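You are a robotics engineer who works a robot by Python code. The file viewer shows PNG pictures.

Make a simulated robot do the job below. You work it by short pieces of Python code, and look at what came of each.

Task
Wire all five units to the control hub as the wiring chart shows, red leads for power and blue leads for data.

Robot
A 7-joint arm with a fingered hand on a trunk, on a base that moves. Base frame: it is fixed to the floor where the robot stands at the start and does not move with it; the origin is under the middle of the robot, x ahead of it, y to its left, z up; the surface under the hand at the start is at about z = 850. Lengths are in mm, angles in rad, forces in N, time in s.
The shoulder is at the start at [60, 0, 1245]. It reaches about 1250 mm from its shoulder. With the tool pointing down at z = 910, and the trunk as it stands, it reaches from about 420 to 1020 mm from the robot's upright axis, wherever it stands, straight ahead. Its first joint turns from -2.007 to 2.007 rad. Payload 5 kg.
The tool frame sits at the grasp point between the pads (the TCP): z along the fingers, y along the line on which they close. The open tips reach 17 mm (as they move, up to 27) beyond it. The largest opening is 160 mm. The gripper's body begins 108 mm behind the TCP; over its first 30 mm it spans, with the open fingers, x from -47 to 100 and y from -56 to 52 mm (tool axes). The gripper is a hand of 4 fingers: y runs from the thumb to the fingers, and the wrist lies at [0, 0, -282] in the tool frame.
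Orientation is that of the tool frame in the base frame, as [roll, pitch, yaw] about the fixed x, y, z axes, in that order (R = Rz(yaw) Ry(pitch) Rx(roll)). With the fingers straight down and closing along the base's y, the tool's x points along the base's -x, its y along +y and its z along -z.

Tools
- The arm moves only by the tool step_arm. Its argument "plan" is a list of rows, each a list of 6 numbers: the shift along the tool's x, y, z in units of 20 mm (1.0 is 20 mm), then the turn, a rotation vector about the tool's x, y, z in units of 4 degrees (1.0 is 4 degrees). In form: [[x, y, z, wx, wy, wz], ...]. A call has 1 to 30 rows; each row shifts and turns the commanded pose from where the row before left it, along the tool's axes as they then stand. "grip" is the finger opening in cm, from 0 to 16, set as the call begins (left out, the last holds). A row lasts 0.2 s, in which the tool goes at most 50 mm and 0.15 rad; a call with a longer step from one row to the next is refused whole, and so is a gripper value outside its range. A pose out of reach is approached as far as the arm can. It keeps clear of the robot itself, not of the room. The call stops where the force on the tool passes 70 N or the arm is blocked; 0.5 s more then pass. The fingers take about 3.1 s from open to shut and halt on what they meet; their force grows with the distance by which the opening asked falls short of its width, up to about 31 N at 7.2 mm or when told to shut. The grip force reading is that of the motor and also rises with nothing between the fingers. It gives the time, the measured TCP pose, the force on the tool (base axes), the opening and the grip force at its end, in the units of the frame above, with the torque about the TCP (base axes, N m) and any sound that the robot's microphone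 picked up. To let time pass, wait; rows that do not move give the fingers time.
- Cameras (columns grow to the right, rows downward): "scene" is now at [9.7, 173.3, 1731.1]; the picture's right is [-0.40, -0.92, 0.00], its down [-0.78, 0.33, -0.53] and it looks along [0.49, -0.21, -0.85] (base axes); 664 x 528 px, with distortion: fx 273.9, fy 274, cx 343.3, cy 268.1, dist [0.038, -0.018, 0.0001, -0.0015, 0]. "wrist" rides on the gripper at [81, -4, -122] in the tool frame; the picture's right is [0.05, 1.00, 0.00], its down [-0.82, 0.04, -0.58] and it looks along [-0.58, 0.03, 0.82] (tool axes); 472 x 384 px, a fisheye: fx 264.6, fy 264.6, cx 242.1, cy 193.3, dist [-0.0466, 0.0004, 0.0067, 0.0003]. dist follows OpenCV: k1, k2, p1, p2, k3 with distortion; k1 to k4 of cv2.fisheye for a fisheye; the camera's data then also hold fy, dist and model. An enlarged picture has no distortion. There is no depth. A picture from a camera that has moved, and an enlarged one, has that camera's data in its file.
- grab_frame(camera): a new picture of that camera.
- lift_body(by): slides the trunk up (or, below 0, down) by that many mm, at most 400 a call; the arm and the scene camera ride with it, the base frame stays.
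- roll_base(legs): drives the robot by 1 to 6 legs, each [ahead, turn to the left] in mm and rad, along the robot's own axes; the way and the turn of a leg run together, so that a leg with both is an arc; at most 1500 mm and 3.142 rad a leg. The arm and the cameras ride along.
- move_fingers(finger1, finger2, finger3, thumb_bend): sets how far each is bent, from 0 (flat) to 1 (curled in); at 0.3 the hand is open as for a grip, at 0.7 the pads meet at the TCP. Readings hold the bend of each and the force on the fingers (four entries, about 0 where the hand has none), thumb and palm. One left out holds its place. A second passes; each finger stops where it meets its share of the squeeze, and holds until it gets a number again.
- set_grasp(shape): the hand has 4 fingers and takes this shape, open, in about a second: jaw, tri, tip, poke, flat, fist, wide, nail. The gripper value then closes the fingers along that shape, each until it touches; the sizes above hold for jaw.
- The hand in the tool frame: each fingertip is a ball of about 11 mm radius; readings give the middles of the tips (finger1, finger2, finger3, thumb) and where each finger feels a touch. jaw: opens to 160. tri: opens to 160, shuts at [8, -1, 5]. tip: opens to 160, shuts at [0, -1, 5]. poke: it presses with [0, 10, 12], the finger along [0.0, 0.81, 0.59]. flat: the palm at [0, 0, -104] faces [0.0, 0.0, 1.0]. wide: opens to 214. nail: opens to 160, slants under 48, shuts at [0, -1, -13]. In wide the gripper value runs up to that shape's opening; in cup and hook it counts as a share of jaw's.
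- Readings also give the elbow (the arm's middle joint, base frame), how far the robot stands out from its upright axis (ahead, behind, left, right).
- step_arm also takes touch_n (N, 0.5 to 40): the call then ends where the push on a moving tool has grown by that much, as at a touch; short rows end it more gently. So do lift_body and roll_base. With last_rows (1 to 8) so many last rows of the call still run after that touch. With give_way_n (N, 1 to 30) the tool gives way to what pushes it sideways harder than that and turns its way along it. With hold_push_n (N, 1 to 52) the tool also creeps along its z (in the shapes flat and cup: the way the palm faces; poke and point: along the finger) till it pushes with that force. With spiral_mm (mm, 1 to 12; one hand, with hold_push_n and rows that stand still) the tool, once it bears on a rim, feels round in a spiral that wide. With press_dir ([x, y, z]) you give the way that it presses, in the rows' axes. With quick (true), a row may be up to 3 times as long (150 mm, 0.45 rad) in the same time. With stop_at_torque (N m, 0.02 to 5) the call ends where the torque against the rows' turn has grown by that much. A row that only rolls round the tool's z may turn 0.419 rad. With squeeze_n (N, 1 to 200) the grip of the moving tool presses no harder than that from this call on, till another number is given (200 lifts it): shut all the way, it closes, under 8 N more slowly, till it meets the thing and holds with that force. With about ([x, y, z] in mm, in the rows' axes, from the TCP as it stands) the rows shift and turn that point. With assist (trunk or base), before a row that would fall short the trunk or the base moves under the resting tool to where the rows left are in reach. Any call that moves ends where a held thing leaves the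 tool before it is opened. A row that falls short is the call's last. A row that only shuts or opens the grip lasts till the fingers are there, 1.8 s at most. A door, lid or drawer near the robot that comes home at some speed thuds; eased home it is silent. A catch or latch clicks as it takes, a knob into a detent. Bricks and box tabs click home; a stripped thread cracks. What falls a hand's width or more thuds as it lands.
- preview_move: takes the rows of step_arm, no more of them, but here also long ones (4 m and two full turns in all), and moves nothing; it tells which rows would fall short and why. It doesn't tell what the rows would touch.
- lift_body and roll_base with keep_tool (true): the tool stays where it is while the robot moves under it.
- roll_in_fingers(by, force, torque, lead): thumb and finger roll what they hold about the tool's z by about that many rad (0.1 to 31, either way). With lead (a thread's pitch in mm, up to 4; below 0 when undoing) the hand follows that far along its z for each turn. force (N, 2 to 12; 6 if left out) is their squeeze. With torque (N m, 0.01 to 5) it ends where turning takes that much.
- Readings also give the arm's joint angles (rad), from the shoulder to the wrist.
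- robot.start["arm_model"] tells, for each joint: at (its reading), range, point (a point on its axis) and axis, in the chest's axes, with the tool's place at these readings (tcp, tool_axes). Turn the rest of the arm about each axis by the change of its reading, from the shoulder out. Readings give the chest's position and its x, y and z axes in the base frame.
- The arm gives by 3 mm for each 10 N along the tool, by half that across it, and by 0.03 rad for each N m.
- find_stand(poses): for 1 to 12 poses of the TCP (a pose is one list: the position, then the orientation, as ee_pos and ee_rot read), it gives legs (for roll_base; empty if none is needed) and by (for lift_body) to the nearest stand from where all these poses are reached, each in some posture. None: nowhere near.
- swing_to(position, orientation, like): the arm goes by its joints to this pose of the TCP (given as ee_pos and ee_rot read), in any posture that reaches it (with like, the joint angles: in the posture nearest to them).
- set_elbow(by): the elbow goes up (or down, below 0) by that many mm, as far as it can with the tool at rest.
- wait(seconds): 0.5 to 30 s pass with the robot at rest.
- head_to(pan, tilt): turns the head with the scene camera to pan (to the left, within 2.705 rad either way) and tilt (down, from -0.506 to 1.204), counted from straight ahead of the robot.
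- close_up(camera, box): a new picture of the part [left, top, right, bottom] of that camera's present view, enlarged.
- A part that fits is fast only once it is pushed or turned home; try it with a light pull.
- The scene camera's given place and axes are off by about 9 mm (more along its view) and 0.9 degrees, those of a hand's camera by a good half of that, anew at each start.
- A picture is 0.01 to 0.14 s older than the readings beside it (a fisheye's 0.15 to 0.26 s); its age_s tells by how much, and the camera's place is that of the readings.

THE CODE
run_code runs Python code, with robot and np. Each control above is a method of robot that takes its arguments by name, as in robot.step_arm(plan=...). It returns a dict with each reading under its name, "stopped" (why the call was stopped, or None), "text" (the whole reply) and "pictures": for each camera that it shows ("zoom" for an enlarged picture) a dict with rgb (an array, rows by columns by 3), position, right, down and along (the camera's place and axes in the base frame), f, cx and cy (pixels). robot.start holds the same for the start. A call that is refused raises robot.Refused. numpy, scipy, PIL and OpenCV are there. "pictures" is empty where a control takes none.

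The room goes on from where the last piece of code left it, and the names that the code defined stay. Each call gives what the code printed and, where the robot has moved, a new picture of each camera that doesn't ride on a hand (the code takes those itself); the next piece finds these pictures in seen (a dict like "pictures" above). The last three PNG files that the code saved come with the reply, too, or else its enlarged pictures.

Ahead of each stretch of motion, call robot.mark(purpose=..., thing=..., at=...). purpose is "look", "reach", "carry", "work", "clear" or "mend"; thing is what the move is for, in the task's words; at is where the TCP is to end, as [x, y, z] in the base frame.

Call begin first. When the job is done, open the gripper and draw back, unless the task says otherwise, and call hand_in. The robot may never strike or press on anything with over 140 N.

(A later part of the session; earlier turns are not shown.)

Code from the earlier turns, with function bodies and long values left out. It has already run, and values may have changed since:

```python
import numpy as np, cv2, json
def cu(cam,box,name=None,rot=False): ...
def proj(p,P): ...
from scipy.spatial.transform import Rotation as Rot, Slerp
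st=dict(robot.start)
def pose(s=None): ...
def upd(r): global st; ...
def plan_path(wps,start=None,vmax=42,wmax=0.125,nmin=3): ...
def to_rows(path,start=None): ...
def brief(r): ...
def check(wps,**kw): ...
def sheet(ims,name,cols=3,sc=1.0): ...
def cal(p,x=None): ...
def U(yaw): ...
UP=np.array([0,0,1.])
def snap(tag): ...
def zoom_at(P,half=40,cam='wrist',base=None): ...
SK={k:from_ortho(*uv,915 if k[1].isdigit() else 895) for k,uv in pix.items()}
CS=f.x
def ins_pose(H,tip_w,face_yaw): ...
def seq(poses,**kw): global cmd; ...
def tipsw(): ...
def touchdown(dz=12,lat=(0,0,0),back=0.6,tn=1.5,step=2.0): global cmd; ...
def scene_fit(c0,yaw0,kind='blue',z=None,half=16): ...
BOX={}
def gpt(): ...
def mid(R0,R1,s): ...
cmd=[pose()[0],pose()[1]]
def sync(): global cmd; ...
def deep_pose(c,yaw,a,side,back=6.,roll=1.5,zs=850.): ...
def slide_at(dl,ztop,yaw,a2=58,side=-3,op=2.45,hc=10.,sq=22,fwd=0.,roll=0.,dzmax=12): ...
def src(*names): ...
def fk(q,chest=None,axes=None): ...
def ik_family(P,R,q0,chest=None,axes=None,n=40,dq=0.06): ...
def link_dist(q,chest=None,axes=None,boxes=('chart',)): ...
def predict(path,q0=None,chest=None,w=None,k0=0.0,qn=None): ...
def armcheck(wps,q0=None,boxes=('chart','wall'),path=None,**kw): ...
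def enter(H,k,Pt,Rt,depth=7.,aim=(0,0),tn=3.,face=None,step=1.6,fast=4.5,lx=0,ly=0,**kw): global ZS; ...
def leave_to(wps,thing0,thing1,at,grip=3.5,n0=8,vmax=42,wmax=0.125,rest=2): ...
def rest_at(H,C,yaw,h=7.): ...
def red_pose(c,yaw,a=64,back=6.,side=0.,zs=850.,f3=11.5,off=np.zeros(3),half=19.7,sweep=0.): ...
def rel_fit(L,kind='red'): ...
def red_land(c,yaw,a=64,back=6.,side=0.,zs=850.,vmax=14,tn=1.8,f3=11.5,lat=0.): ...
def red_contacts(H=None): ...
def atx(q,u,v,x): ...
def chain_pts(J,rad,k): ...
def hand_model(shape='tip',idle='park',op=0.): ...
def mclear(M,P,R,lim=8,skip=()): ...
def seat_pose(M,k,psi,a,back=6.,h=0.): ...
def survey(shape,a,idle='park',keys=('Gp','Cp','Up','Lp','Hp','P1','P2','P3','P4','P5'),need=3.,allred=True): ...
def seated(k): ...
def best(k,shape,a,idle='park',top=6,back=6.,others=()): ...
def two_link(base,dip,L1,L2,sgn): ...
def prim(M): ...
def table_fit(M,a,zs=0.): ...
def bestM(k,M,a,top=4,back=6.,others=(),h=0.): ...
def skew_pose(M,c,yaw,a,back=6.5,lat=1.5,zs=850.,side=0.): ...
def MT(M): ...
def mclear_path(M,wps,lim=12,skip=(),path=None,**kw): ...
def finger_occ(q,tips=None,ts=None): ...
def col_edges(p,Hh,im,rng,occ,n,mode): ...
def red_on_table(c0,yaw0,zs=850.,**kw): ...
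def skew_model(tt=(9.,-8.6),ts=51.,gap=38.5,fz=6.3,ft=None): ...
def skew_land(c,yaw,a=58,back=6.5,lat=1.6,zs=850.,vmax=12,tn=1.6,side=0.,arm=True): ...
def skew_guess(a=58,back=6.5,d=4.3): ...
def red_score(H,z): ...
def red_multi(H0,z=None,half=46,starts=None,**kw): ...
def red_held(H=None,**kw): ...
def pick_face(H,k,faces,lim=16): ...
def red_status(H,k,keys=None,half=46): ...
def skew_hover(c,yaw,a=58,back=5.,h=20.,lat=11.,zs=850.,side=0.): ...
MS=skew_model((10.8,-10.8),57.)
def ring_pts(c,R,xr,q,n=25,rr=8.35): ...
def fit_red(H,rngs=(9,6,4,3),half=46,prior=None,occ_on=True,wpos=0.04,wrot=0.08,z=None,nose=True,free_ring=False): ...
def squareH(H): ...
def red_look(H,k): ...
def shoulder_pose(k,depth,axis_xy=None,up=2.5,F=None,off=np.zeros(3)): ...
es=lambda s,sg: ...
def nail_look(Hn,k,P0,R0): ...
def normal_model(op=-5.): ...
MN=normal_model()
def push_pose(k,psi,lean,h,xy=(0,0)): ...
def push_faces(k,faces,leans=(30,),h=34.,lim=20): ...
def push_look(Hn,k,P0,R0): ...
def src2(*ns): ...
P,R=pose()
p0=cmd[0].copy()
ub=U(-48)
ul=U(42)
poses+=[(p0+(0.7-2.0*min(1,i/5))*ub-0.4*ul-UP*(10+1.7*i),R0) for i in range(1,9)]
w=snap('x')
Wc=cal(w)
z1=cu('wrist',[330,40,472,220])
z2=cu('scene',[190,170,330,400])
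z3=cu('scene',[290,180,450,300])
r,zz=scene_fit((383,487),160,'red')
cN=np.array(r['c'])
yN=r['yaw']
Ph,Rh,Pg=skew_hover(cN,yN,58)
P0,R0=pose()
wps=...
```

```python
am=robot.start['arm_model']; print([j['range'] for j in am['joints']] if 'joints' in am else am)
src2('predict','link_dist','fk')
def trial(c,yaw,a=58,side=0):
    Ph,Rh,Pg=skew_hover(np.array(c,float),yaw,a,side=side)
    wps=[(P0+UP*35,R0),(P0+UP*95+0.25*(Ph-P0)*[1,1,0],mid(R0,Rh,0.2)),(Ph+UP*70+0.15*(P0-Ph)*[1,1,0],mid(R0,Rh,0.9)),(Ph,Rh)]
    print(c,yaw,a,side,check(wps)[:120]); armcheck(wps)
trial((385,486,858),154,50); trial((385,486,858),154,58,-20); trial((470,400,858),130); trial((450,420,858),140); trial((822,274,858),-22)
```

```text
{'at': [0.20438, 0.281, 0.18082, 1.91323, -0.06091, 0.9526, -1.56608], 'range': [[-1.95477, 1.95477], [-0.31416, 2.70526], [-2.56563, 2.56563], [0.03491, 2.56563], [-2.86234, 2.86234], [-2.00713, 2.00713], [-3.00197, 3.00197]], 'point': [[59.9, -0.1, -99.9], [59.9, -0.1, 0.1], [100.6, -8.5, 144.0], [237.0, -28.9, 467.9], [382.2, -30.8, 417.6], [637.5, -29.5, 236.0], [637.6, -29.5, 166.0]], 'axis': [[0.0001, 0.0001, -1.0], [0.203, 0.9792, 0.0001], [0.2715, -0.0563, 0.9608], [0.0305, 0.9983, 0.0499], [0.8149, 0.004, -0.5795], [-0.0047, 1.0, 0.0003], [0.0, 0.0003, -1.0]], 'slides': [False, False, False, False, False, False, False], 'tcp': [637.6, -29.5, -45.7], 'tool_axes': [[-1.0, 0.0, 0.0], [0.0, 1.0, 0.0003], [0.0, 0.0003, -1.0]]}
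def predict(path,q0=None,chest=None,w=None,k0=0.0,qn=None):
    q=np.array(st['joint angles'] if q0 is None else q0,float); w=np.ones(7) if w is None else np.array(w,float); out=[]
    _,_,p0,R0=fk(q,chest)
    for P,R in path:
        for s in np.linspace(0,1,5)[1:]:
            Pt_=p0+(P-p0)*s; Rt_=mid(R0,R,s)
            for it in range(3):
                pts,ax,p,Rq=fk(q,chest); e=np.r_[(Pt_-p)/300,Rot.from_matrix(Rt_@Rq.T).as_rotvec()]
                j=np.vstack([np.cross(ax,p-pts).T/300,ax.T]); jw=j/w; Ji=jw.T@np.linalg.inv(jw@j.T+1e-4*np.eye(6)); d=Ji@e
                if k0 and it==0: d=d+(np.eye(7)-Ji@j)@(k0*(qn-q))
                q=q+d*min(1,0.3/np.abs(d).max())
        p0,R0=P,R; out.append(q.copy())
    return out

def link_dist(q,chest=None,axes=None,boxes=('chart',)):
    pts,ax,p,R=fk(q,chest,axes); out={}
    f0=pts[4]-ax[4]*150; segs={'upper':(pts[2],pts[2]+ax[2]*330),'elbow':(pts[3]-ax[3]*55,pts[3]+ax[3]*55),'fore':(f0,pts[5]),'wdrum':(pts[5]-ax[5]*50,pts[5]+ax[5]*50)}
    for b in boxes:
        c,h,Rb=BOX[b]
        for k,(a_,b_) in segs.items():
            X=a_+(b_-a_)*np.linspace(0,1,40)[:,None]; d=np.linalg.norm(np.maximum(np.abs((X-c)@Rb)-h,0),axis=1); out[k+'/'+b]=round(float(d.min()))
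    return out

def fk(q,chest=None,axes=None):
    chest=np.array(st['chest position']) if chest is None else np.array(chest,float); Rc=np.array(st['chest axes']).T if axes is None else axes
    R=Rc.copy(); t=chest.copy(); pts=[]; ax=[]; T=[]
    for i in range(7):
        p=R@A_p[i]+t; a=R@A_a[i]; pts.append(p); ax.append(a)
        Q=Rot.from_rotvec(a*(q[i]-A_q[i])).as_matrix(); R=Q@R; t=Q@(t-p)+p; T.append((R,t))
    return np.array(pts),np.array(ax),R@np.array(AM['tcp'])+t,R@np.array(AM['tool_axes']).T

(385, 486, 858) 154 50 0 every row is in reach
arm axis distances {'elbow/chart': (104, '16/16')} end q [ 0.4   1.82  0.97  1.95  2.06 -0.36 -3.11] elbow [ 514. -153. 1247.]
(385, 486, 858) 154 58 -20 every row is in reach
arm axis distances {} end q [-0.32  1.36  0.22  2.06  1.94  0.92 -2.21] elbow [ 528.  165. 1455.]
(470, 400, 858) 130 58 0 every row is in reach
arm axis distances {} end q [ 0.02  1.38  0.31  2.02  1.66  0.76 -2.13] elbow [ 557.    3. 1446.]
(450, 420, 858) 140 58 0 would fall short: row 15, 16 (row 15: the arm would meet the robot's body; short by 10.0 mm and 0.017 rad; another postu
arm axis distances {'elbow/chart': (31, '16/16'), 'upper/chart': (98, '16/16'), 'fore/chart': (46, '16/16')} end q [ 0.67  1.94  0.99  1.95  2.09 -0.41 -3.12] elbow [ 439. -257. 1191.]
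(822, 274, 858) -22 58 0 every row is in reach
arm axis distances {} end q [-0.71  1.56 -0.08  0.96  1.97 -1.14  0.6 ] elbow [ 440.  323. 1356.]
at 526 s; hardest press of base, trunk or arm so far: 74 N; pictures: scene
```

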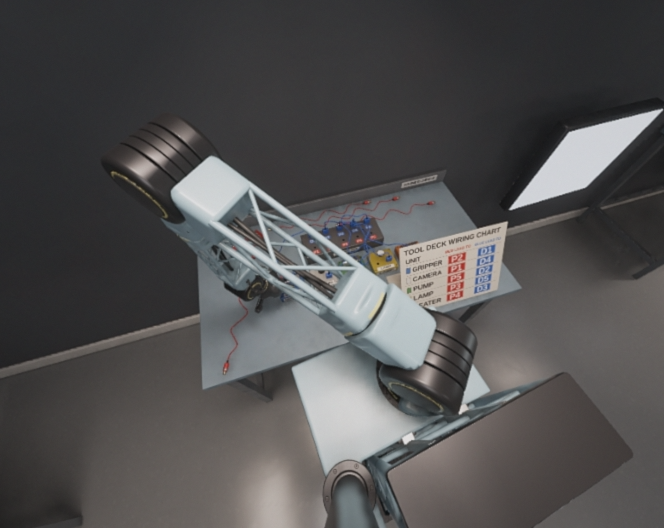

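```python
def elb(qs): return [int(fk(q)[0][3][2]) for q in qs]
def trial2(c,yaw,a=58,side=0,via=-20,s=0.75):
    Ph,Rh,Pg=skew_hover(np.array(c,float),yaw,a,side=side); _,Rv,_=skew_hover(np.array(c,float),yaw,a,side=side+via)
    wps=[(P0+UP*35,R0),(P0+UP*95+0.25*(Ph-P0)*[1,1,0],mid(R0,Rv,0.3)),(Ph+UP*70+0.15*(P0-Ph)*[1,1,0],mid(R0,Rv,s)),(Ph,Rh)]
    print(c,yaw,a,side,via,s,check(wps)[:120]); qs=armcheck(wps); print('   q5',[round(q[4],1) for q in qs],'q6',[round(q[5],1) for q in qs]); return wps,qs
for via in (-20,-35):
    for s in (0.8,1.0): trial2(cN,yN,58,0,via,s)
trial2(cN,yN,58,-10,-20,1.0);
print(R0[:,2],Rh[:,2])
```

```text
[385.16 486.36 858.37] 154.1733652292753 58 0 -20 0.8 every row is in reach
arm axis distances {} end q [-0.29  1.35  0.24  1.88  1.34  0.83 -1.86] elbow [ 532.  150. 1461.]
   q5 [np.float64(1.6), np.float64(1.7), np.float64(1.7), np.float64(1.8), np.float64(1.9), np.float64(1.9), np.float64(1.9), np.float64(1.9), np.float64(2.0), np.float64(2.0), np.float64(2.0), np.float64(1.9), np.float64(1.7), np.float64(1.5), np.float64(1.4), np.float64(1.3)] q6 [np.float64(-0.5), np.float64(-0.4), np.float64(-0.3), np.float64(-0.3), np.float64(-0.2), np.float64(-0.1), np.float64(0.0), np.float64(0.2), np.float64(0.3), np.float64(0.4), np.float64(0.5), np.float64(0.6), np.float64(0.6), np.float64(0.7), np.float64(0.8), np.float64(0.8)]
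[385.16 486.36 858.37] 154.1733652292753 58 0 -20 1.0 every row is in reach
arm axis distances {} end q [-0.16  1.39  0.37  1.88  1.21  0.69 -1.8 ] elbow [ 548.   95. 1443.]
   q5 [np.float64(1.6), np.float64(1.7), np.float64(1.7), np.float64(1.8), np.float64(1.9), np.float64(1.9), np.float64(1.9), np.float64(1.9), np.float64(1.9), np.float64(1.9), np.float64(1.9), np.float64(1.8), np.float64(1.8), np.float64(1.7), np.float64(1.6), np.float64(1.4), np.float64(1.3), np.float64(1.2)] q6 [np.float64(-0.5), np.float64(-0.4), np.float64(-0.4), np.float64(-0.3), np.float64(-0.2), np.float64(-0.1), np.float64(-0.1), np.float64(0.0), np.float64(0.1), np.float64(0.2), np.float64(0.3), np.float64(0.4), np.float64(0.5), np.float64(0.5), np.float64(0.6), np.float64(0.6), np.float64(0.7), np.float64(0.7)]
[385.16 486.36 858.37] 154.1733652292753 58 0 -35 0.8 every row is in reach
arm axis distances {} end q [ 0.21  1.63  0.76  1.88  0.25  0.36 -1.08] elbow [ 551.  -77. 1333.]
   q5 [np.float64(1.6), np.float64(1.7), np.float64(1.7), np.float64(1.7), np.float64(1.7), np.float64(1.3), np.float64(1.1), np.float64(0.9), np.float64(0.8), np.float64(0.6), np.float64(0.5), np.float64(0.4), np.float64(0.4), np.float64(0.3), np.float64(0.3), np.float64(0.3), np.float64(0.3), np.float64(0.3)] q6 [np.float64(-0.5), np.float64(-0.4), np.float64(-0.3), np.float64(-0.3), np.float64(-0.2), np.float64(-0.1), np.float64(-0.2), np.float64(-0.3), np.float64(-0.4), np.float64(-0.4), np.float64(-0.5), np.float64(-0.5), np.float64(-0.4), np.float64(-0.2), np.float64(-0.0), np.float64(0.1), np.float64(0.3), np.float64(0.4)]
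[385.16 486.36 858.37] 154.1733652292753 58 0 -35 1.0 every row is in reach
arm axis distances {'elbow/chart': (81, '15/20'), 'fore/chart': (97, '15/20')} end q [ 0.22  1.63  0.76  1.88  0.23  0.35 -1.07] elbow [ 550.  -78. 1331.]
   q5 [np.float64(1.6), np.float64(1.7), np.float64(1.7), np.float64(1.7), np.float64(1.7), np.float64(1.3), np.float64(1.1), np.float64(0.9), np.float64(0.8), np.float64(0.7), np.float64(0.5), np.float64(0.4), np.float64(0.4), np.float64(0.3), np.float64(0.3), np.float64(0.3), np.float64(0.3), np.float64(0.3), np.float64(0.2), np.float64(0.2)] q6 [np.float64(-0.5), np.float64(-0.4), np.float64(-0.3), np.float64(-0.2), np.float64(-0.1), np.float64(-0.1), np.float64(-0.2), np.float64(-0.3), np.float64(-0.3), np.float64(-0.4), np.float64(-0.4), np.float64(-0.4), np.float64(-0.4), np.float64(-0.3), np.float64(-0.2), np.float64(-0.1), np.float64(0.1), np.float64(0.2), np.float64(0.3), np.float64(0.4)]
[385.16 486.36 858.37] 154.1733652292753 58 -10 -20 1.0 every row is in reach
arm axis distances {} end q [-0.5   1.32  0.03  1.98  1.75  1.06 -2.02] elbow [ 492.  238. 1472.]
   q5 [np.float64(1.6), np.float64(1.7), np.float64(1.7), np.float64(1.7), np.float64(1.8), np.float64(1.7), np.float64(1.9), np.float64(1.9), np.float64(2.0), np.float64(2.0), np.float64(2.1), np.float64(2.1), np.float64(2.1), np.float64(2.1), np.float64(2.0), np.float64(1.9), np.float64(1.8), np.float64(1.7)] q6 [np.float64(-0.5), np.float64(-0.4), np.float64(-0.3), np.float64(-0.3), np.float64(-0.2), np.float64(-0.0), np.float64(0.2), np.float64(0.4), np.float64(0.5), np.float64(0.6), np.float64(0.8), np.float64(0.9), np.float64(1.0), np.float64(1.1), np.float64(1.1), np.float64(1.1), np.float64(1.1), np.float64(1.1)]
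[ 0.34 -0.37 -0.87] [-0.49  0.73 -0.48]
at 526 s; hardest press of base, trunk or arm so far: 74 N; pictures: scene
```

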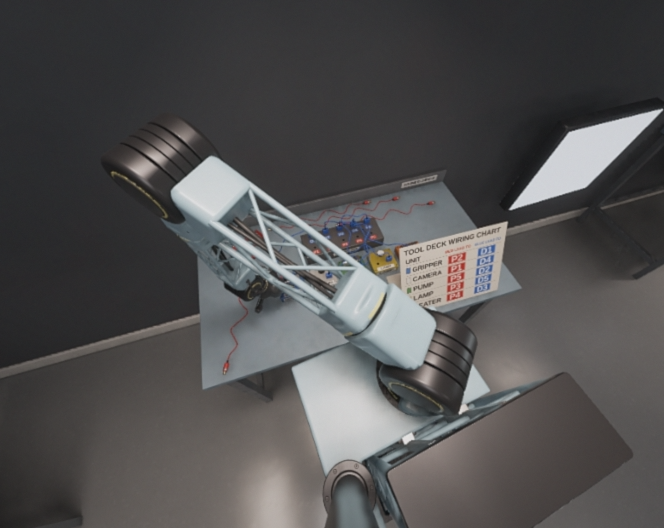

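```python
def leave2(wps,thing0,thing1,grip=2.2,n0=7,vmax=42,wmax=0.125,rest=0,up=(2.0,4.5,9.),test=False,M=None,**kw):
    """ease off a pressed plug, open, and flow on along wps"""
    p0,R0=cmd[0].copy(),cmd[1]
    path=[(p0+UP*u_,R0) for u_ in up]; path=path+plan_path(wps,start=path[-1],vmax=vmax,wmax=wmax); path=path+[path[-1]]*rest
    if test:
        idx=np.unique(np.linspace(0,len(path)-1,min(30,len(path))).round().astype(int)); print(len(path),robot.preview_move(plan=to_rows([path[i] for i in idx]))['text'].split('\n')[0])
        qs=armcheck(None,path=path); print('   min|q6| %.2f'%min(abs(q[5]) for q in qs),'elbow z min',min(elb(qs)),mclear_path(M or MN,None,path=path,lim=14)); return path,qs
    robot.mark(purpose='clear',thing=thing0,at=[float(v) for v in path[n0-1][0]])
    r=seq(path[:n0],grip=grip,squeeze_n=30)
    if r['stopped']: return r
    robot.mark(purpose='reach',thing=thing1,at=[float(v) for v in kw.get('at',path[-1][0])]); rest_=path[n0:]
    nch=int(np.ceil(len(rest_)/30)); per=int(np.ceil(len(rest_)/nch))
    for i in range(0,len(rest_),per):
        r=seq(rest_[i:i+per])
        if r['stopped']: return r
    return r
Ph,Rh,Pg=skew_hover(cN,yN,58,h=34,lat=6.5); _,Rv,_=skew_hover(cN,yN,58,side=-20)
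cmd[0]=np.array(poses[-1][0]); cmd[1]=poses[-1][1]
P0,R0=pose(); R0=cmd[1]
wps=[(P0+UP*38+U(132)*6,R0),(P0+UP*95+0.25*(Ph-P0)*[1,1,0],mid(R0,Rv,0.3)),(Ph+UP*60+0.15*(P0-Ph)*[1,1,0],mid(R0,Rv,0.8)),(Ph,Rh)]
path,qs=leave2(wps,'','',test=True)
print(cmd[0],pose()[0])
```

```text
19 every row is in reach
arm axis distances {} end q [-0.27  1.33  0.26  1.9   1.32  0.81 -1.85] elbow [ 533.  140. 1472.]
   min|q6| 0.00 elbow z min 1472 {'f2/post2': (11.6, '1/19'), 'thumb/plugGd': (11.3, '1/19'), 'f2/plugGp': (-5.2, '1/19'), 'thumb/plugGp': (-4.1, '1/19'), 'f2/bootGp': (-2.2, '1/19'), 'thumb/bootGp': (-1.0, '1/19')}
[585.42 194.89 921.5 ] [585.5 195.9 924.3]
at 526 s; hardest press of base, trunk or arm so far: 74 N; pictures: scene
```

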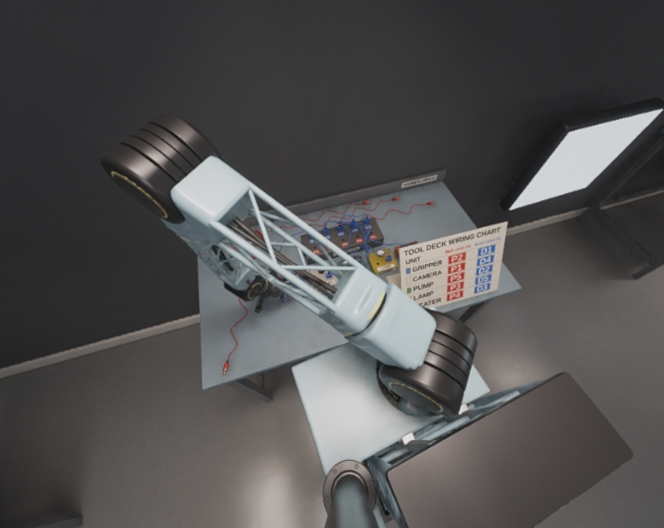

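```python
r=leave2(wps,'red plug in the GRIPPER power socket','second red lead, near plug',at=Pg)
if not r['stopped']:
    r=upd(robot.move_fingers(finger1=0,finger3=0,thumb_bend=0.82,finger2=0.485)); brief(r)
    w=snap('x'); c1,y1,Hq=red_on_table(cN,yN); sheet([w,Hq['im']],'a.png',2)
```

```text
t 527.8 stop None pos [546.2, 239.6, 998.6] F [-0.3, 0.1, -0.4] T [-0.02, -0.01, 0.01] q [-0.504, 0.778, 0.075, 2.183, 1.77, -0.272, -1.93]
   bend [0.02, 0.65, 0.02, 0.64] ff [0.0, 0.1, 0.0, 0.0, 0.1, 0.0] tips [-0.2, 21.3, 5.7] [-0.3, -24.8, 3.8] err [-0.94 -0.81 -1.47] [-0.12 -0.56  0.13]
   >> joints allow a turn about the tool's z of: [5.934, -1.047]
   >> hardest press of base, trunk or arm so far: 74 N
   >> stops so far: 1
t 530.7 stop None pos [361.2, 454.3, 888.1] F [0.2, 0.2, -0.9] T [0.02, 0.03, 0.03] q [-0.305, 1.321, 0.22, 1.904, 1.358, 0.845, -1.866]
   bend [0.02, 0.65, 0.02, 0.64] ff [0.0, 0.1, 0.0, 0.0, 0.0, 0.0] tips [-0.2, 21.3, 5.7] [-0.3, -24.8, 3.8] err [-0.93 -1.18 -0.54] [ 0.11 -0.06  0.27]
   >> joints allow a turn about the tool's z of: [4.887, -2.793]
   >> hardest press of base, trunk or arm so far: 74 N
   >> stops so far: 1
t 531.9 stop None pos [361.4, 454.6, 888.0] F [0.06, 0.12, 0.29] T [-0.02, 0.01, 0.01] q [-0.305, 1.319, 0.22, 1.904, 1.36, 0.845, -1.864]
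   bend [0.01, 0.48, 0.0, 0.82] ff [0.0, 0.1, 0.0, 0.1, 0.0, 0.0] tips [0.2, 54.5, 6.9] [0.3, 9.6, -11.8] err [-0.73 -0.88 -0.64] [ 0.05 -0.1   0.14]
   >> hardest press of base, trunk or arm so far: 74 N
   >> stops so far: 1
red: c [-29.88  30.48  24.13] tip [-16.64  21.26  42.84] axis [ 0.54 -0.37  0.76] med 0.30 [45, 17, 33] [3, 3] ring 
   lying at [385.85 484.65 857.96] yaw 154.2 pitch 0.3
at 532 s; hardest press of base, trunk or arm so far: 74 N; pictures: scene, a.png
```

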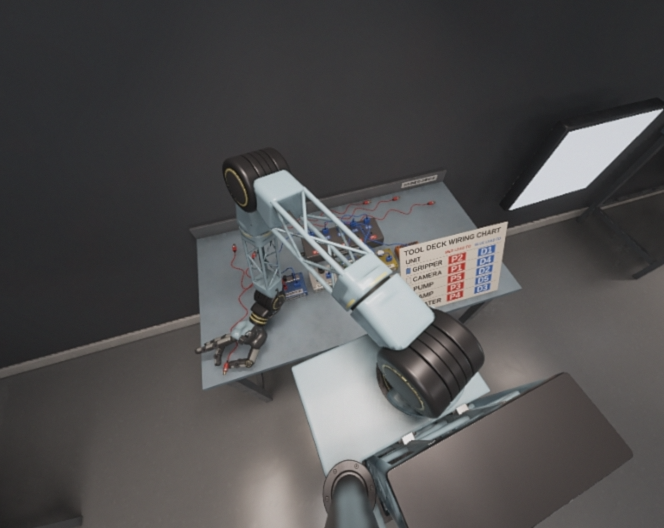

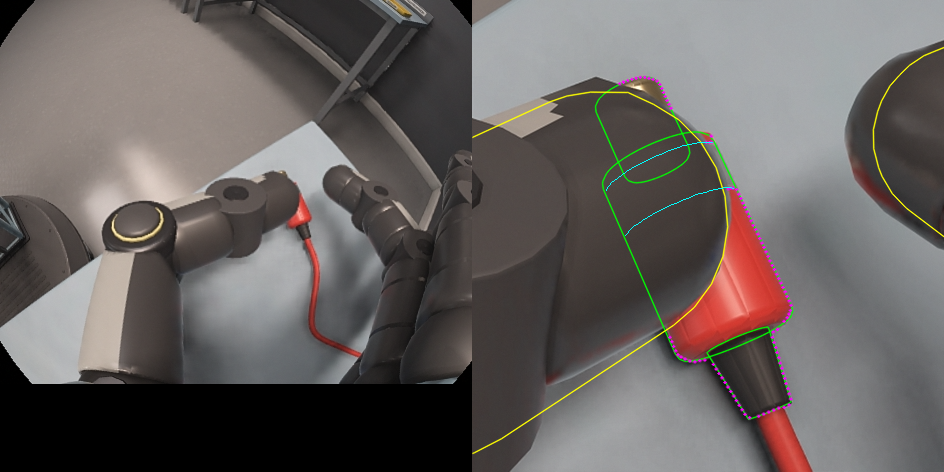

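```python
def skew_land(c,yaw,a=58,back=5,lat=1.4,zs=850.,vmax=12,tn=1.5,side=0.,h0=3.5):
    Pg,Rg=skew_pose(MS,c,yaw,a,back,lat,zs,side); print('clearance',mclear(MT(MS),Pg,Rg,lim=10,skip=('table',)))
    e0=(pose()[0]-cmd[0])*[1,1,0]; e0=e0*min(1,1.5/max(np.linalg.norm(e0),1e-6))
    r=seq(plan_path([(Pg+h0*UP-e0*0.7,Rg)],vmax=vmax,nmin=3))
    if r['stopped']: return None
    e=(pose()[0]-Pg)*[1,1,0]; e=e*min(1,2.0/max(np.linalg.norm(e),1e-6))
    r=touchdown(9,lat=-e*0.7,back=0.1,step=1.2,tn=tn); dz=pose()[0][2]-Pg[2]; print('height over plan %.1f'%dz,(tipsw()-[0,0,zs])[:,2],'xy err',(pose()[0]-Pg)[:2]); return dz
robot.mark(purpose='reach',thing='second red lead, near plug',at=[float(v) for v in skew_pose(MS,c1,y1,58,5,1.4)[0]])
dz=skew_land(c1,y1)
if dz is not None and dz<2.5:
    r=upd(robot.move_fingers(finger2=0.66)); brief(r)
    w=snap('x'); H=red_held(); sheet([w,H['im']],'a.png',2)
```

```text
clearance {}
t 533.4 stop None pos [367.6, 464.1, 857.7] F [-0.9, 0.8, -0.2] T [0.01, 0.01, 0.01] q [-0.314, 1.382, 0.222, 1.833, 1.346, 0.843, -1.85]
   bend [0.01, 0.48, 0.0, 0.82] ff [0.0, 0.0, 0.0, 0.1, 0.0, 0.1] tips [0.2, 54.5, 6.9] [0.3, 9.6, -11.8] err [-0.64 -0.41 -0.44] [0.1  0.   0.19]
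   >> joints allow a turn about the tool's z of: [4.887, -2.618]
   >> hardest press of base, trunk or arm so far: 74 N
   >> stops so far: 1
t 535.5 stop None pos [367.4, 464.4, 857.5] F [0.8, 1.4, 8.8] T [0.06, -0.04, -0.03] q [-0.312, 1.386, 0.223, 1.829, 1.346, 0.843, -1.854]
   bend [0.01, 0.48, 0.0, 0.75] ff [0.1, 0.0, 0.0, 0.1, 8.1, 0.1] tips [0.2, 54.5, 6.9] [0.7, 4.4, -8.9] err [0. 0. 0.] [ 0.38 -0.2   0.17]
   >> touch: [-, -, -, [-8.0, 8.4, 5.6]]
   >> joints allow a turn about the tool's z of: [4.887, -2.618]
   >> a touch in row 5; it went on from row 9
   >> hardest press of base, trunk or arm so far: 74 N
   >> stops so far: 1
height over plan 2.9 [67.65 16.93 19.7  13.36] xy err [-0.33  0.51]
at 535 s; hardest press of base, trunk or arm so far: 74 N; pictures: scene
```

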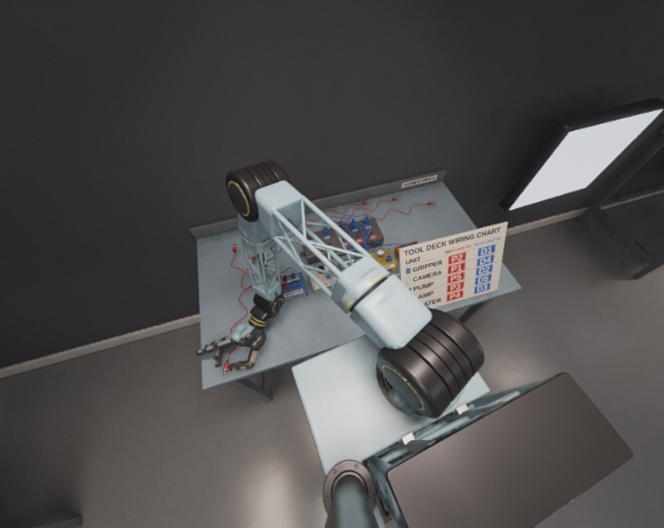

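```python
w=snap('x'); c2,y2,Hq=red_on_table(c1,y1); sheet([w,Hq['im'],zoom_at(c2,46,base=cal(w))],'a.png',3)
T=tipsw(); 
for i in (1,3): d=T[i]-c2; print(i,'along %.1f lat %.1f up %.1f'%(d@U(y2),d@U(y2+90),d[2]))
P,R=pose(); print('touch z',P+R@np.array(st['touch'][3]), table_fit(MS,58), MS['T'],MS['F'])
```

```text
red: c [-2.79 25.7   5.81] tip [10.31 16.48 24.62] axis [ 0.53 -0.37  0.76] med 0.29 [72, 41, 34] [18, 24] ring 
   lying at [384.56 484.57 858.28] yaw 154.1 pitch -0.0
1 along -8.3 lat -26.4 up 8.7
3 along -1.4 lat 25.6 up 5.1
touch z [374.56 472.03 849.98] (np.float64(11.98450622926458), np.float64(-0.75), {'f2': 0.0, 'f3': 3.1, 'thumb': 0.0, 'palm': 8.4, 'wrist': 53.5}) [  0.   10.8 -10.8] [ 0.   45.29  6.3 ]
at 535 s; hardest press of base, trunk or arm so far: 74 N; pictures: a.png
```

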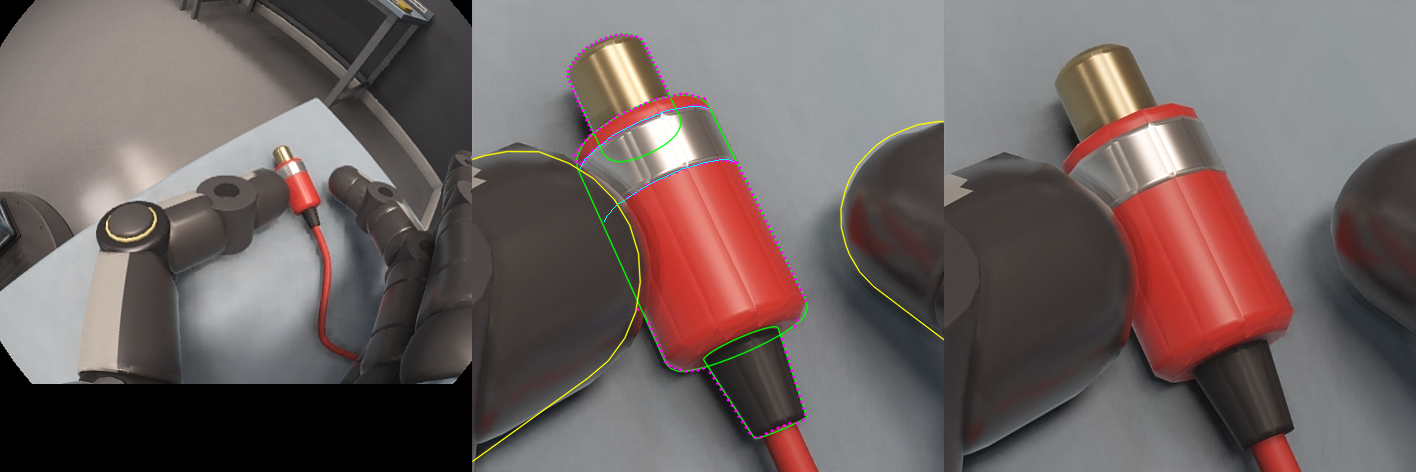

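```python
r=upd(robot.move_fingers(thumb_bend=0.82)); brief(r)
T=tipsw(); 
for i in (1,3): d=T[i]-c2; print(i,'along %.1f lat %.1f up %.1f'%(d@U(y2),d@U(y2+90),d[2]))
print(pose()[0]-skew_pose(MS,c2,y2,58,5,1.4)[0])
```

```text
t 536.7 stop None pos [367.9, 464.7, 857.0] F [0.1, -0.04, 5.26] T [0.07, -0.08, -0.02] q [-0.312, 1.386, 0.223, 1.827, 1.346, 0.843, -1.854]
   bend [0.01, 0.48, 0.0, 0.82] ff [0.0, 0.1, 0.0, 0.0, 6.2, 0.0] tips [0.2, 54.5, 6.9] [0.4, 8.3, -8.2] err [ 0.5  0.3 -0.5] [ 0.24 -0.2   0.31]
   >> touch: [-, -, -, [-7.5, 11.4, 6.4]]
   >> hardest press of base, trunk or arm so far: 74 N
   >> stops so far: 1
1 along -8.5 lat -26.9 up 8.1
3 along -2.8 lat 21.2 up 4.9
[1.48 0.87 2.36]
at 537 s; hardest press of base, trunk or arm so far: 74 N; pictures: scene
```

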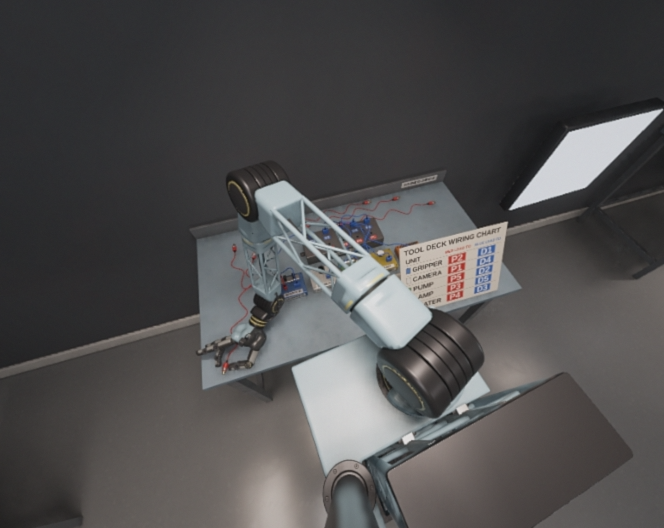

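```python
sync(); P,R=pose(); piv=P+R@np.array(st['touch'][3]); dR=Rot.from_rotvec(np.radians(3.0)*U(y2)).as_matrix()
Pn=piv+dR@(P-piv)+0.3*UP; Rn=dR@R
r=seq([((P+Pn)/2,mid(R,Rn,0.5)),(Pn,Rn)])
r=upd(robot.move_fingers(finger2=0.66)); brief(r)
w=snap('x'); H=red_held(); sheet([w,H['im']],'a.png',2); print(tipsw()[:,2]-850)
```

```text
t 537.4 stop None pos [368.6, 465.2, 858.7] F [1.7, 0.0, 6.1] T [0.1, -0.06, -0.02] q [-0.333, 1.368, 0.211, 1.829, 1.335, 0.833, -1.789]
   bend [0.01, 0.48, 0.0, 0.8] ff [0.0, 0.1, 0.1, 0.0, 5.9, 0.0] tips [0.2, 54.5, 6.9] [-0.6, 7.1, -8.1] err [0.54 0.16 0.73] [ 0.18 -0.14 -0.17]
   >> touch: [-, -, -, [-7.2, 10.1, 7.5]]
   >> joints allow a turn about the tool's z of: [4.712, -2.793]
   >> hardest press of base, trunk or arm so far: 74 N
   >> stops so far: 1
t 538.4 stop None pos [370.0, 466.1, 858.1] F [1.29, 0.4, 6.59] T [0.15, -0.12, -0.07] q [-0.333, 1.368, 0.211, 1.829, 1.335, 0.834, -1.792]
   bend [0.01, 0.56, 0.0, 0.79] ff [0.0, 6.1, 0.1, 0.0, 7.8, 0.0] tips [-0.2, 38.6, 8.9] [-0.2, 5.5, -7.3] err [1.94 1.06 0.13] [ 0.39 -0.26 -0.27]
   >> touch: [-, [-3.0, 33.3, 10.3], -, [-5.1, 10.7, 4.1]]
   >> hardest press of base, trunk or arm so far: 74 N
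   >> stops so far: 1
red: c [-2.06 21.96  4.84] tip [11.   11.84 23.19] scores [68, 65, -69, -95, -124, -143, -214, -237, -252] tips of next [[11.0, 11.8, 23.2], [15.0, 10.1, 14.7]]
   a 58.1 side -2.1
contact (off-centre deg, axial deg, dist) [(44.0, 16.3, 6.2), (38.5, 16.2, 13.5)] forces 6.1 7.8 span 36.9 opening 107.8
   offset d 3.5 back 2.1
[63.22 10.8  15.54 12.61]
at 538 s; hardest press of base, trunk or arm so far: 74 N; pictures: scene, a.png
```

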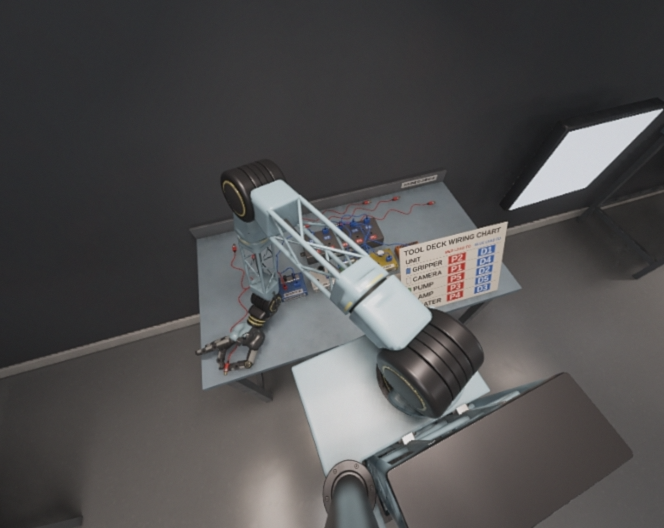

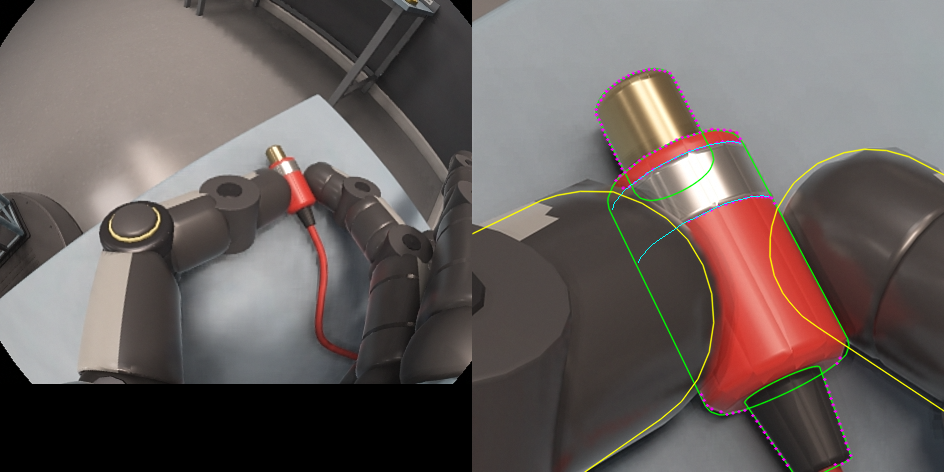

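```python
robot.mark(purpose='carry',thing='second red lead, near plug to the CAMERA power socket',at=[float(v) for v in ins_pose(H,SK['Cp']+13*UP,115)[0]])
p0,R0=cmd
r=seq([(p0+UP*h,R0) for h in (2,5,10,17,22)]+[(p0+UP*22,R0)]*1)
w=snap('x'); H=red_held(H); sheet([w,H['im']],'a.png',2); pick_face(H,'Cp',range(80,160,10))
```

```text
t 539.7 stop None pos [367.9, 465.8, 877.3] F [-0.1, -0.3, 0.2] T [-0.01, 0.01, -0.06] q [-0.328, 1.328, 0.218, 1.864, 1.332, 0.826, -1.777]
   bend [0.0, 0.57, 0.0, 0.78] ff [0.1, 2.8, 0.0, 0.0, 2.6, 0.1] tips [-0.3, 36.6, 8.7] [-0.2, 2.8, -5.1] err [-0.16  0.76 -2.67] [-0.12 -0.23 -0.23]
   >> touch: [-, [-1.8, 26.4, 6.3], -, [-3.6, 12.0, 0.2]]
   >> joints allow a turn about the tool's z of: [4.712, -2.793]
   >> hardest press of base, trunk or arm so far: 74 N
   >> stops so far: 1
red: c [-2.46 19.32  7.06] tip [10.58 12.09 26.76] scores [97, 95, -45, -45, -48, -51, -76, -93, -95] tips of next [[10.5, 12.1, 27.0], [9.1, 12.2, 30.1]]
   a 58.0 side 5.3
contact (off-centre deg, axial deg, dist) [(11.8, 1.5, 10.6), (18.9, -1.3, 11.1)] forces 2.8 2.6 span 36.5 opening 110.3
   offset d 4.5 back 3.1
80 {'f2/unitC': 6.4, 'f2/lens': 8.0, 'thumb/unitC': 10.7}
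90 {'f2/unitC': 6.4, 'thumb/unitC': 10.7, 'f2/lens': 13.0, 'f1/post1': 14.7}
100 {'f2/unitC': 6.4, 'f1/post1': 6.8, 'thumb/unitC': 10.7, 'f1/bootGd': 15.0}
110 {'f1/post1': 1.6, 'f2/unitC': 6.4, 'f1/bootGd': 10.1, 'thumb/unitC': 10.7}
120 {'f1/post1': 1.5, 'f1/bootGd': 5.3, 'f2/unitC': 6.4, 'thumb/unitC': 10.7, 'f1/post2': 12.5}
130 {'f1/bootGd': 2.5, 'f2/unitC': 6.4, 'f1/plugGd': 9.7, 'thumb/unitC': 10.7, 'f1/post1': 11.3}
140 {'f1/bootGd': 5.3, 'f2/unitC': 6.4, 'f1/plugGd': 9.2, 'thumb/unitC': 10.7, 'thumb/plugCd': 12.0}
150 {'thumb/plugCd': 5.9, 'f2/unitC': 6.4, 'thumb/unitC': 10.7, 'thumb/bootCd': 12.7, 'f1/plugGd': 13.6}
at 540 s; hardest press of base, trunk or arm so far: 74 N; pictures: scene, a.png
```

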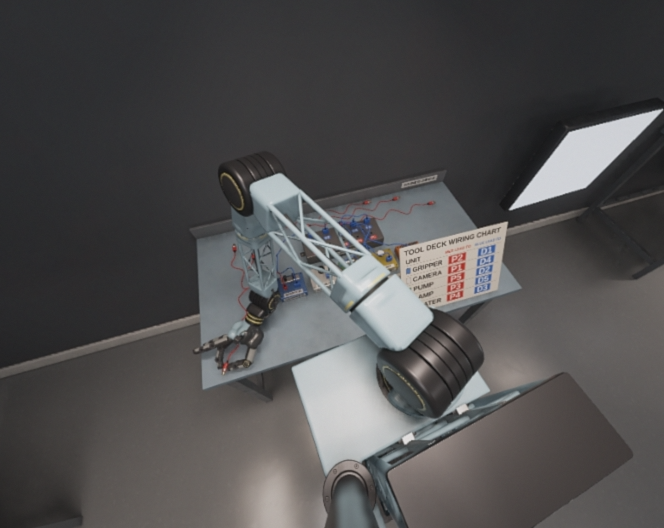

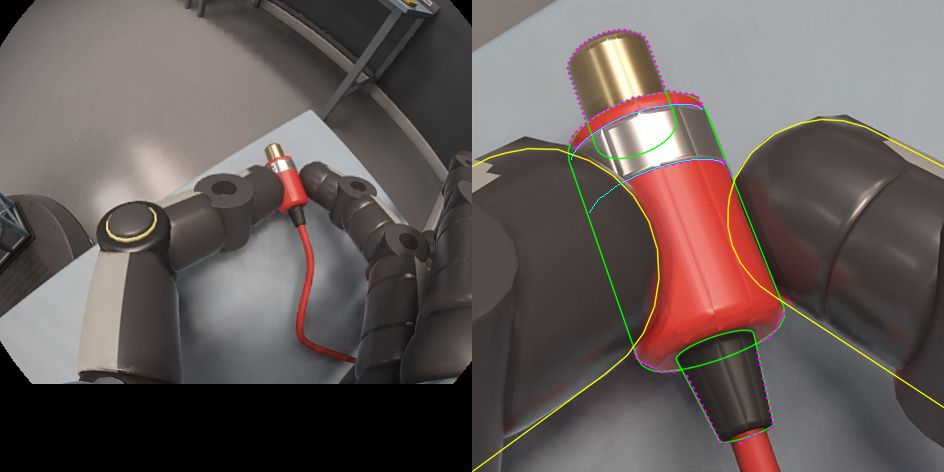

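```python
r=upd(robot.move_fingers(thumb_bend=0.83)); brief(r)
w=snap('x'); H=red_held(H); sheet([w,H['im']],'a.png',2)
```

```text
t 540.8 stop None pos [368.3, 465.7, 877.1] F [0.09, -0.22, -0.19] T [-0.01, 0.0, -0.02] q [-0.328, 1.328, 0.218, 1.862, 1.33, 0.827, -1.775]
   bend [0.0, 0.56, 0.0, 0.82] ff [0.0, 4.9, 0.0, 0.0, 4.8, 0.1] tips [0.1, 38.2, 8.6] [0.4, 10.4, -9.7] err [ 0.24  0.66 -2.87] [-0.12 -0.23 -0.23]
   >> touch: [-, [-0.8, 30.2, 6.0], -, [-1.9, 14.6, 1.0]]
   >> hardest press of base, trunk or arm so far: 74 N
   >> stops so far: 1
red: c [-2.81 22.58  6.12] tip [10.97 12.98 24.23] scores [112, 92, -22, -68, -181, -279, -292, -300, -310] tips of next [[10.3, 13.2, 26.0], [10.1, 13.4, 26.4]]
   a 56.1 side -1.3
contact (off-centre deg, axial deg, dist) [(14.0, 4.8, 8.5), (28.2, 24.9, 11.7)] forces 4.9 4.8 span 33.3 opening 103.8
   offset d 6.2 back 3.8
at 541 s; hardest press of base, trunk or arm so far: 74 N; pictures: scene, a.png
```

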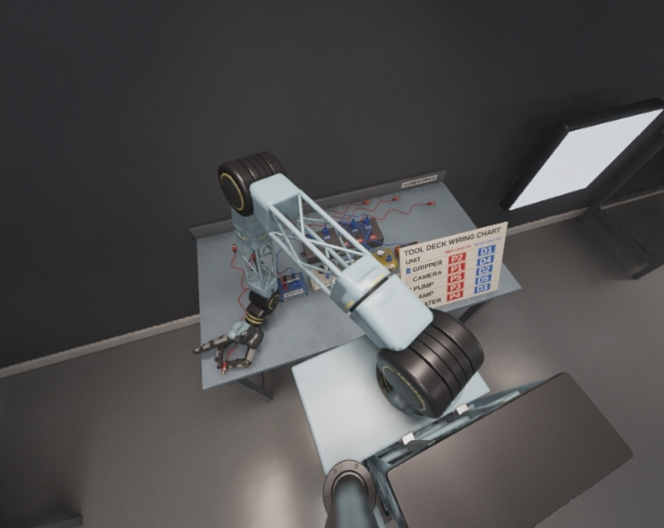

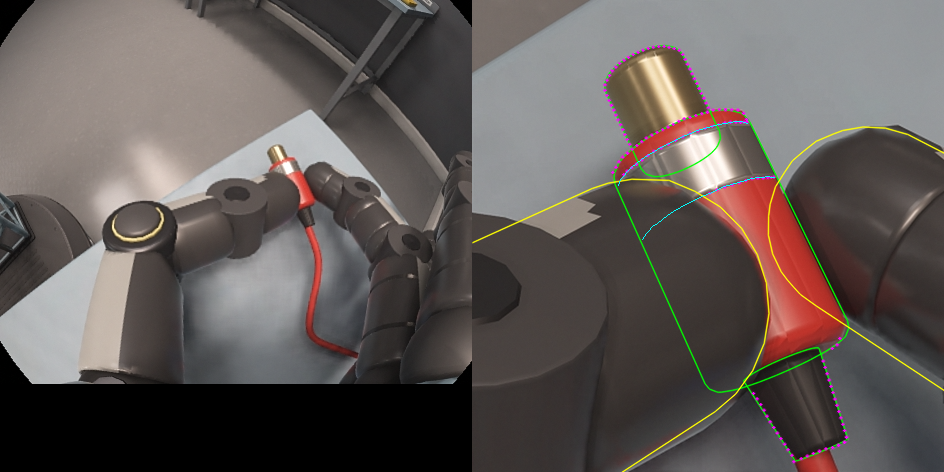

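```python
r=upd(robot.wait(seconds=1.0)); brief(r)
w=snap('x'); H=red_held(H); sheet([w,H['im'],cu('wrist',[250,140,340,230])],'a.png',3)
```

```text
t 541.8 stop None pos [368.2, 465.7, 877.1] F [-0.19, 0.19, -0.31] T [0.02, -0.02, 0.02] q [-0.328, 1.328, 0.218, 1.862, 1.33, 0.827, -1.775]
   bend [0.0, 0.56, 0.0, 0.82] ff [0.0, 5.0, 0.0, 0.0, 4.9, 0.0] tips [0.1, 38.2, 8.6] [0.4, 10.4, -9.7] err [ 0.14  0.66 -2.87] [-0.12 -0.23 -0.23]
   >> touch: [-, [-1.3, 29.9, 6.0], -, [-2.1, 14.7, 0.8]]
   >> hardest press of base, trunk or arm so far: 74 N
   >> stops so far: 1
red: c [-2.97 22.14  6.96] tip [10.97 13.19 25.28] scores [109, 109, 109, 109, 109, 109, 108, 11, 7] tips of next [[11.0, 13.2, 25.2], [11.0, 13.2, 25.3]]
   a 55.6 side 0.3
contact (off-centre deg, axial deg, dist) [(17.0, 1.9, 8.8), (29.0, 24.5, 11.6)] forces 5.0 4.9 span 33.3 opening 103.9
   offset d 6.9 back 4.5
at 542 s; hardest press of base, trunk or arm so far: 74 N; pictures: scene, a.png
```

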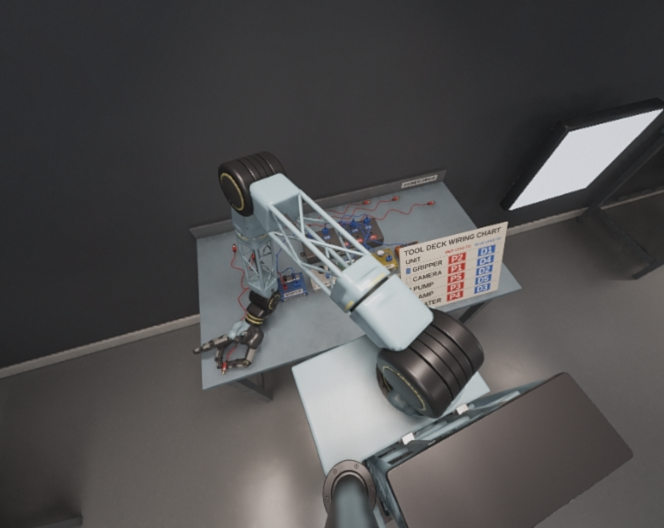

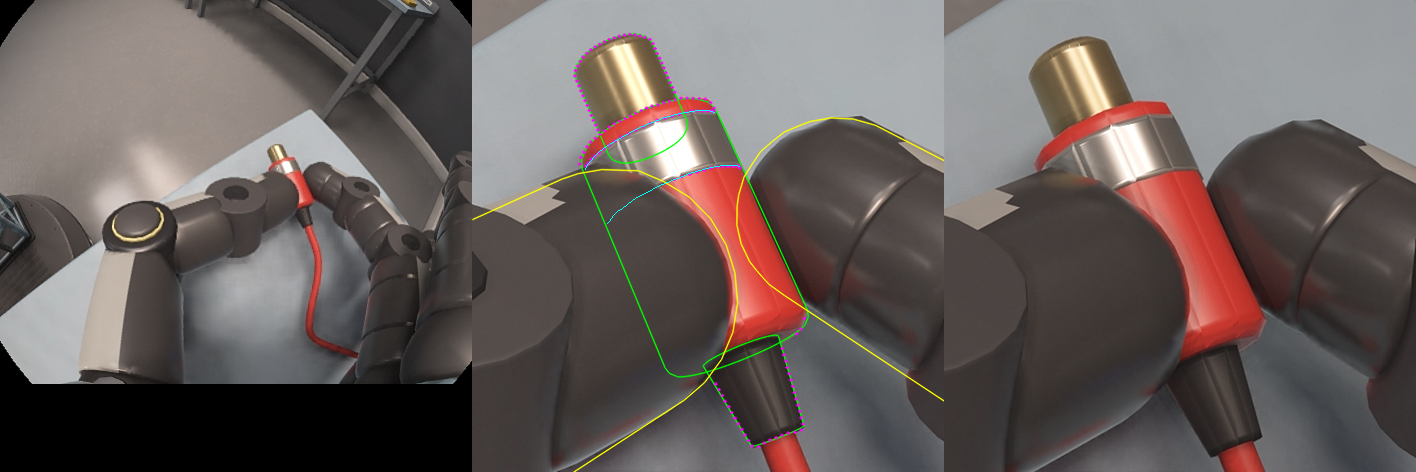

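```python
r=upd(robot.move_fingers(thumb_bend=0.795)); brief(r)
if min(st['finger forces'][1],st['finger forces'][4])>0.8:
    r=upd(robot.move_fingers(finger2=0.68)); brief(r)
w=snap('x'); H=red_held(H); sheet([w,H['im']],'a.png',2)
```

```text
t 542.8 stop None pos [368.2, 465.7, 877.1] F [-0.1, 0.07, -0.11] T [0.02, 0.0, 0.0] q [-0.328, 1.328, 0.218, 1.864, 1.33, 0.827, -1.775]
   bend [0.0, 0.56, 0.0, 0.78] ff [0.0, 0.1, 0.0, 0.0, 0.0, 0.0] tips [0.1, 38.2, 8.6] [-0.5, 3.8, -4.6] err [ 0.14  0.66 -2.87] [-0.12 -0.23 -0.11]
   >> hardest press of base, trunk or arm so far: 74 N
   >> stops so far: 1
red: c [ 9.52 14.33 -9.17] tip [22.5   2.81  8.41] scores [-146, -152, -155, -168, -171, -180, -197, -199, -210] tips of next [[21.1, 5.2, 11.1], [27.4, 8.2, 5.2]]
   a 58.1 side -5.8
contact (off-centre deg, axial deg, dist) [] forces 0.1 0.0 span 36.9 opening 110.1
   offset d -12.7 back 0.3
at 543 s; hardest press of base, trunk or arm so far: 74 N; pictures: scene, a.png
```

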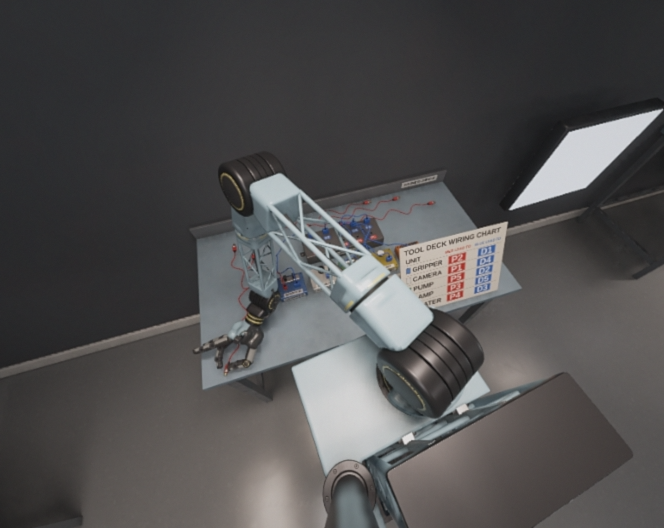

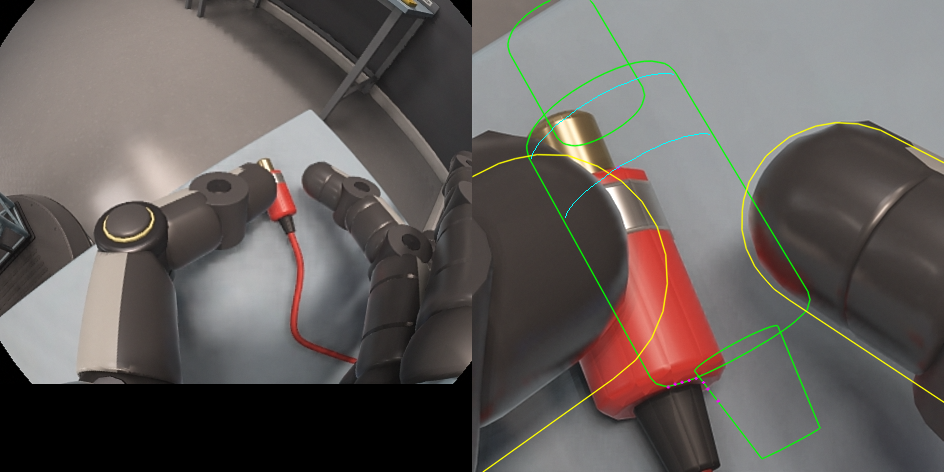

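```python
robot.mark(purpose='mend',thing='second red lead, near plug: grip it anew',at=[float(v) for v in skew_pose(MS,c2,y2,58,5,1.4)[0]])
w=snap('x'); z0=cu('wrist',[230,130,350,250])
print(w.get('age_s'))
c3,y3,Hq=red_on_table(c2,y2,rngs=(16,9,5,3)); sheet([z0,Hq['im']],'a.png',2)
T=tipsw()
for i in (1,3): d=T[i]-c3; print(i,'along %.1f lat %.1f up %.1f'%(d@U(y3),d@U(y3+90),d[2]))
print(cmd[0],pose()[0])
```

```text
0.19
red: c [-13.85  18.35  11.33] tip [-0.58  6.99 28.79] axis [ 0.54 -0.46  0.71] med 0.91 [4, 24, 12] [2, 3] ring 
   lying at [382.29 481.86 863.05] yaw 160.0 pitch 0.7
1 along -3.8 lat -17.3 up 16.8
3 along 2.4 lat 19.0 up 16.6
[368.06 465.04 879.97] [368.2 465.7 877.1]
at 543 s; hardest press of base, trunk or arm so far: 74 N; pictures: a.png
```

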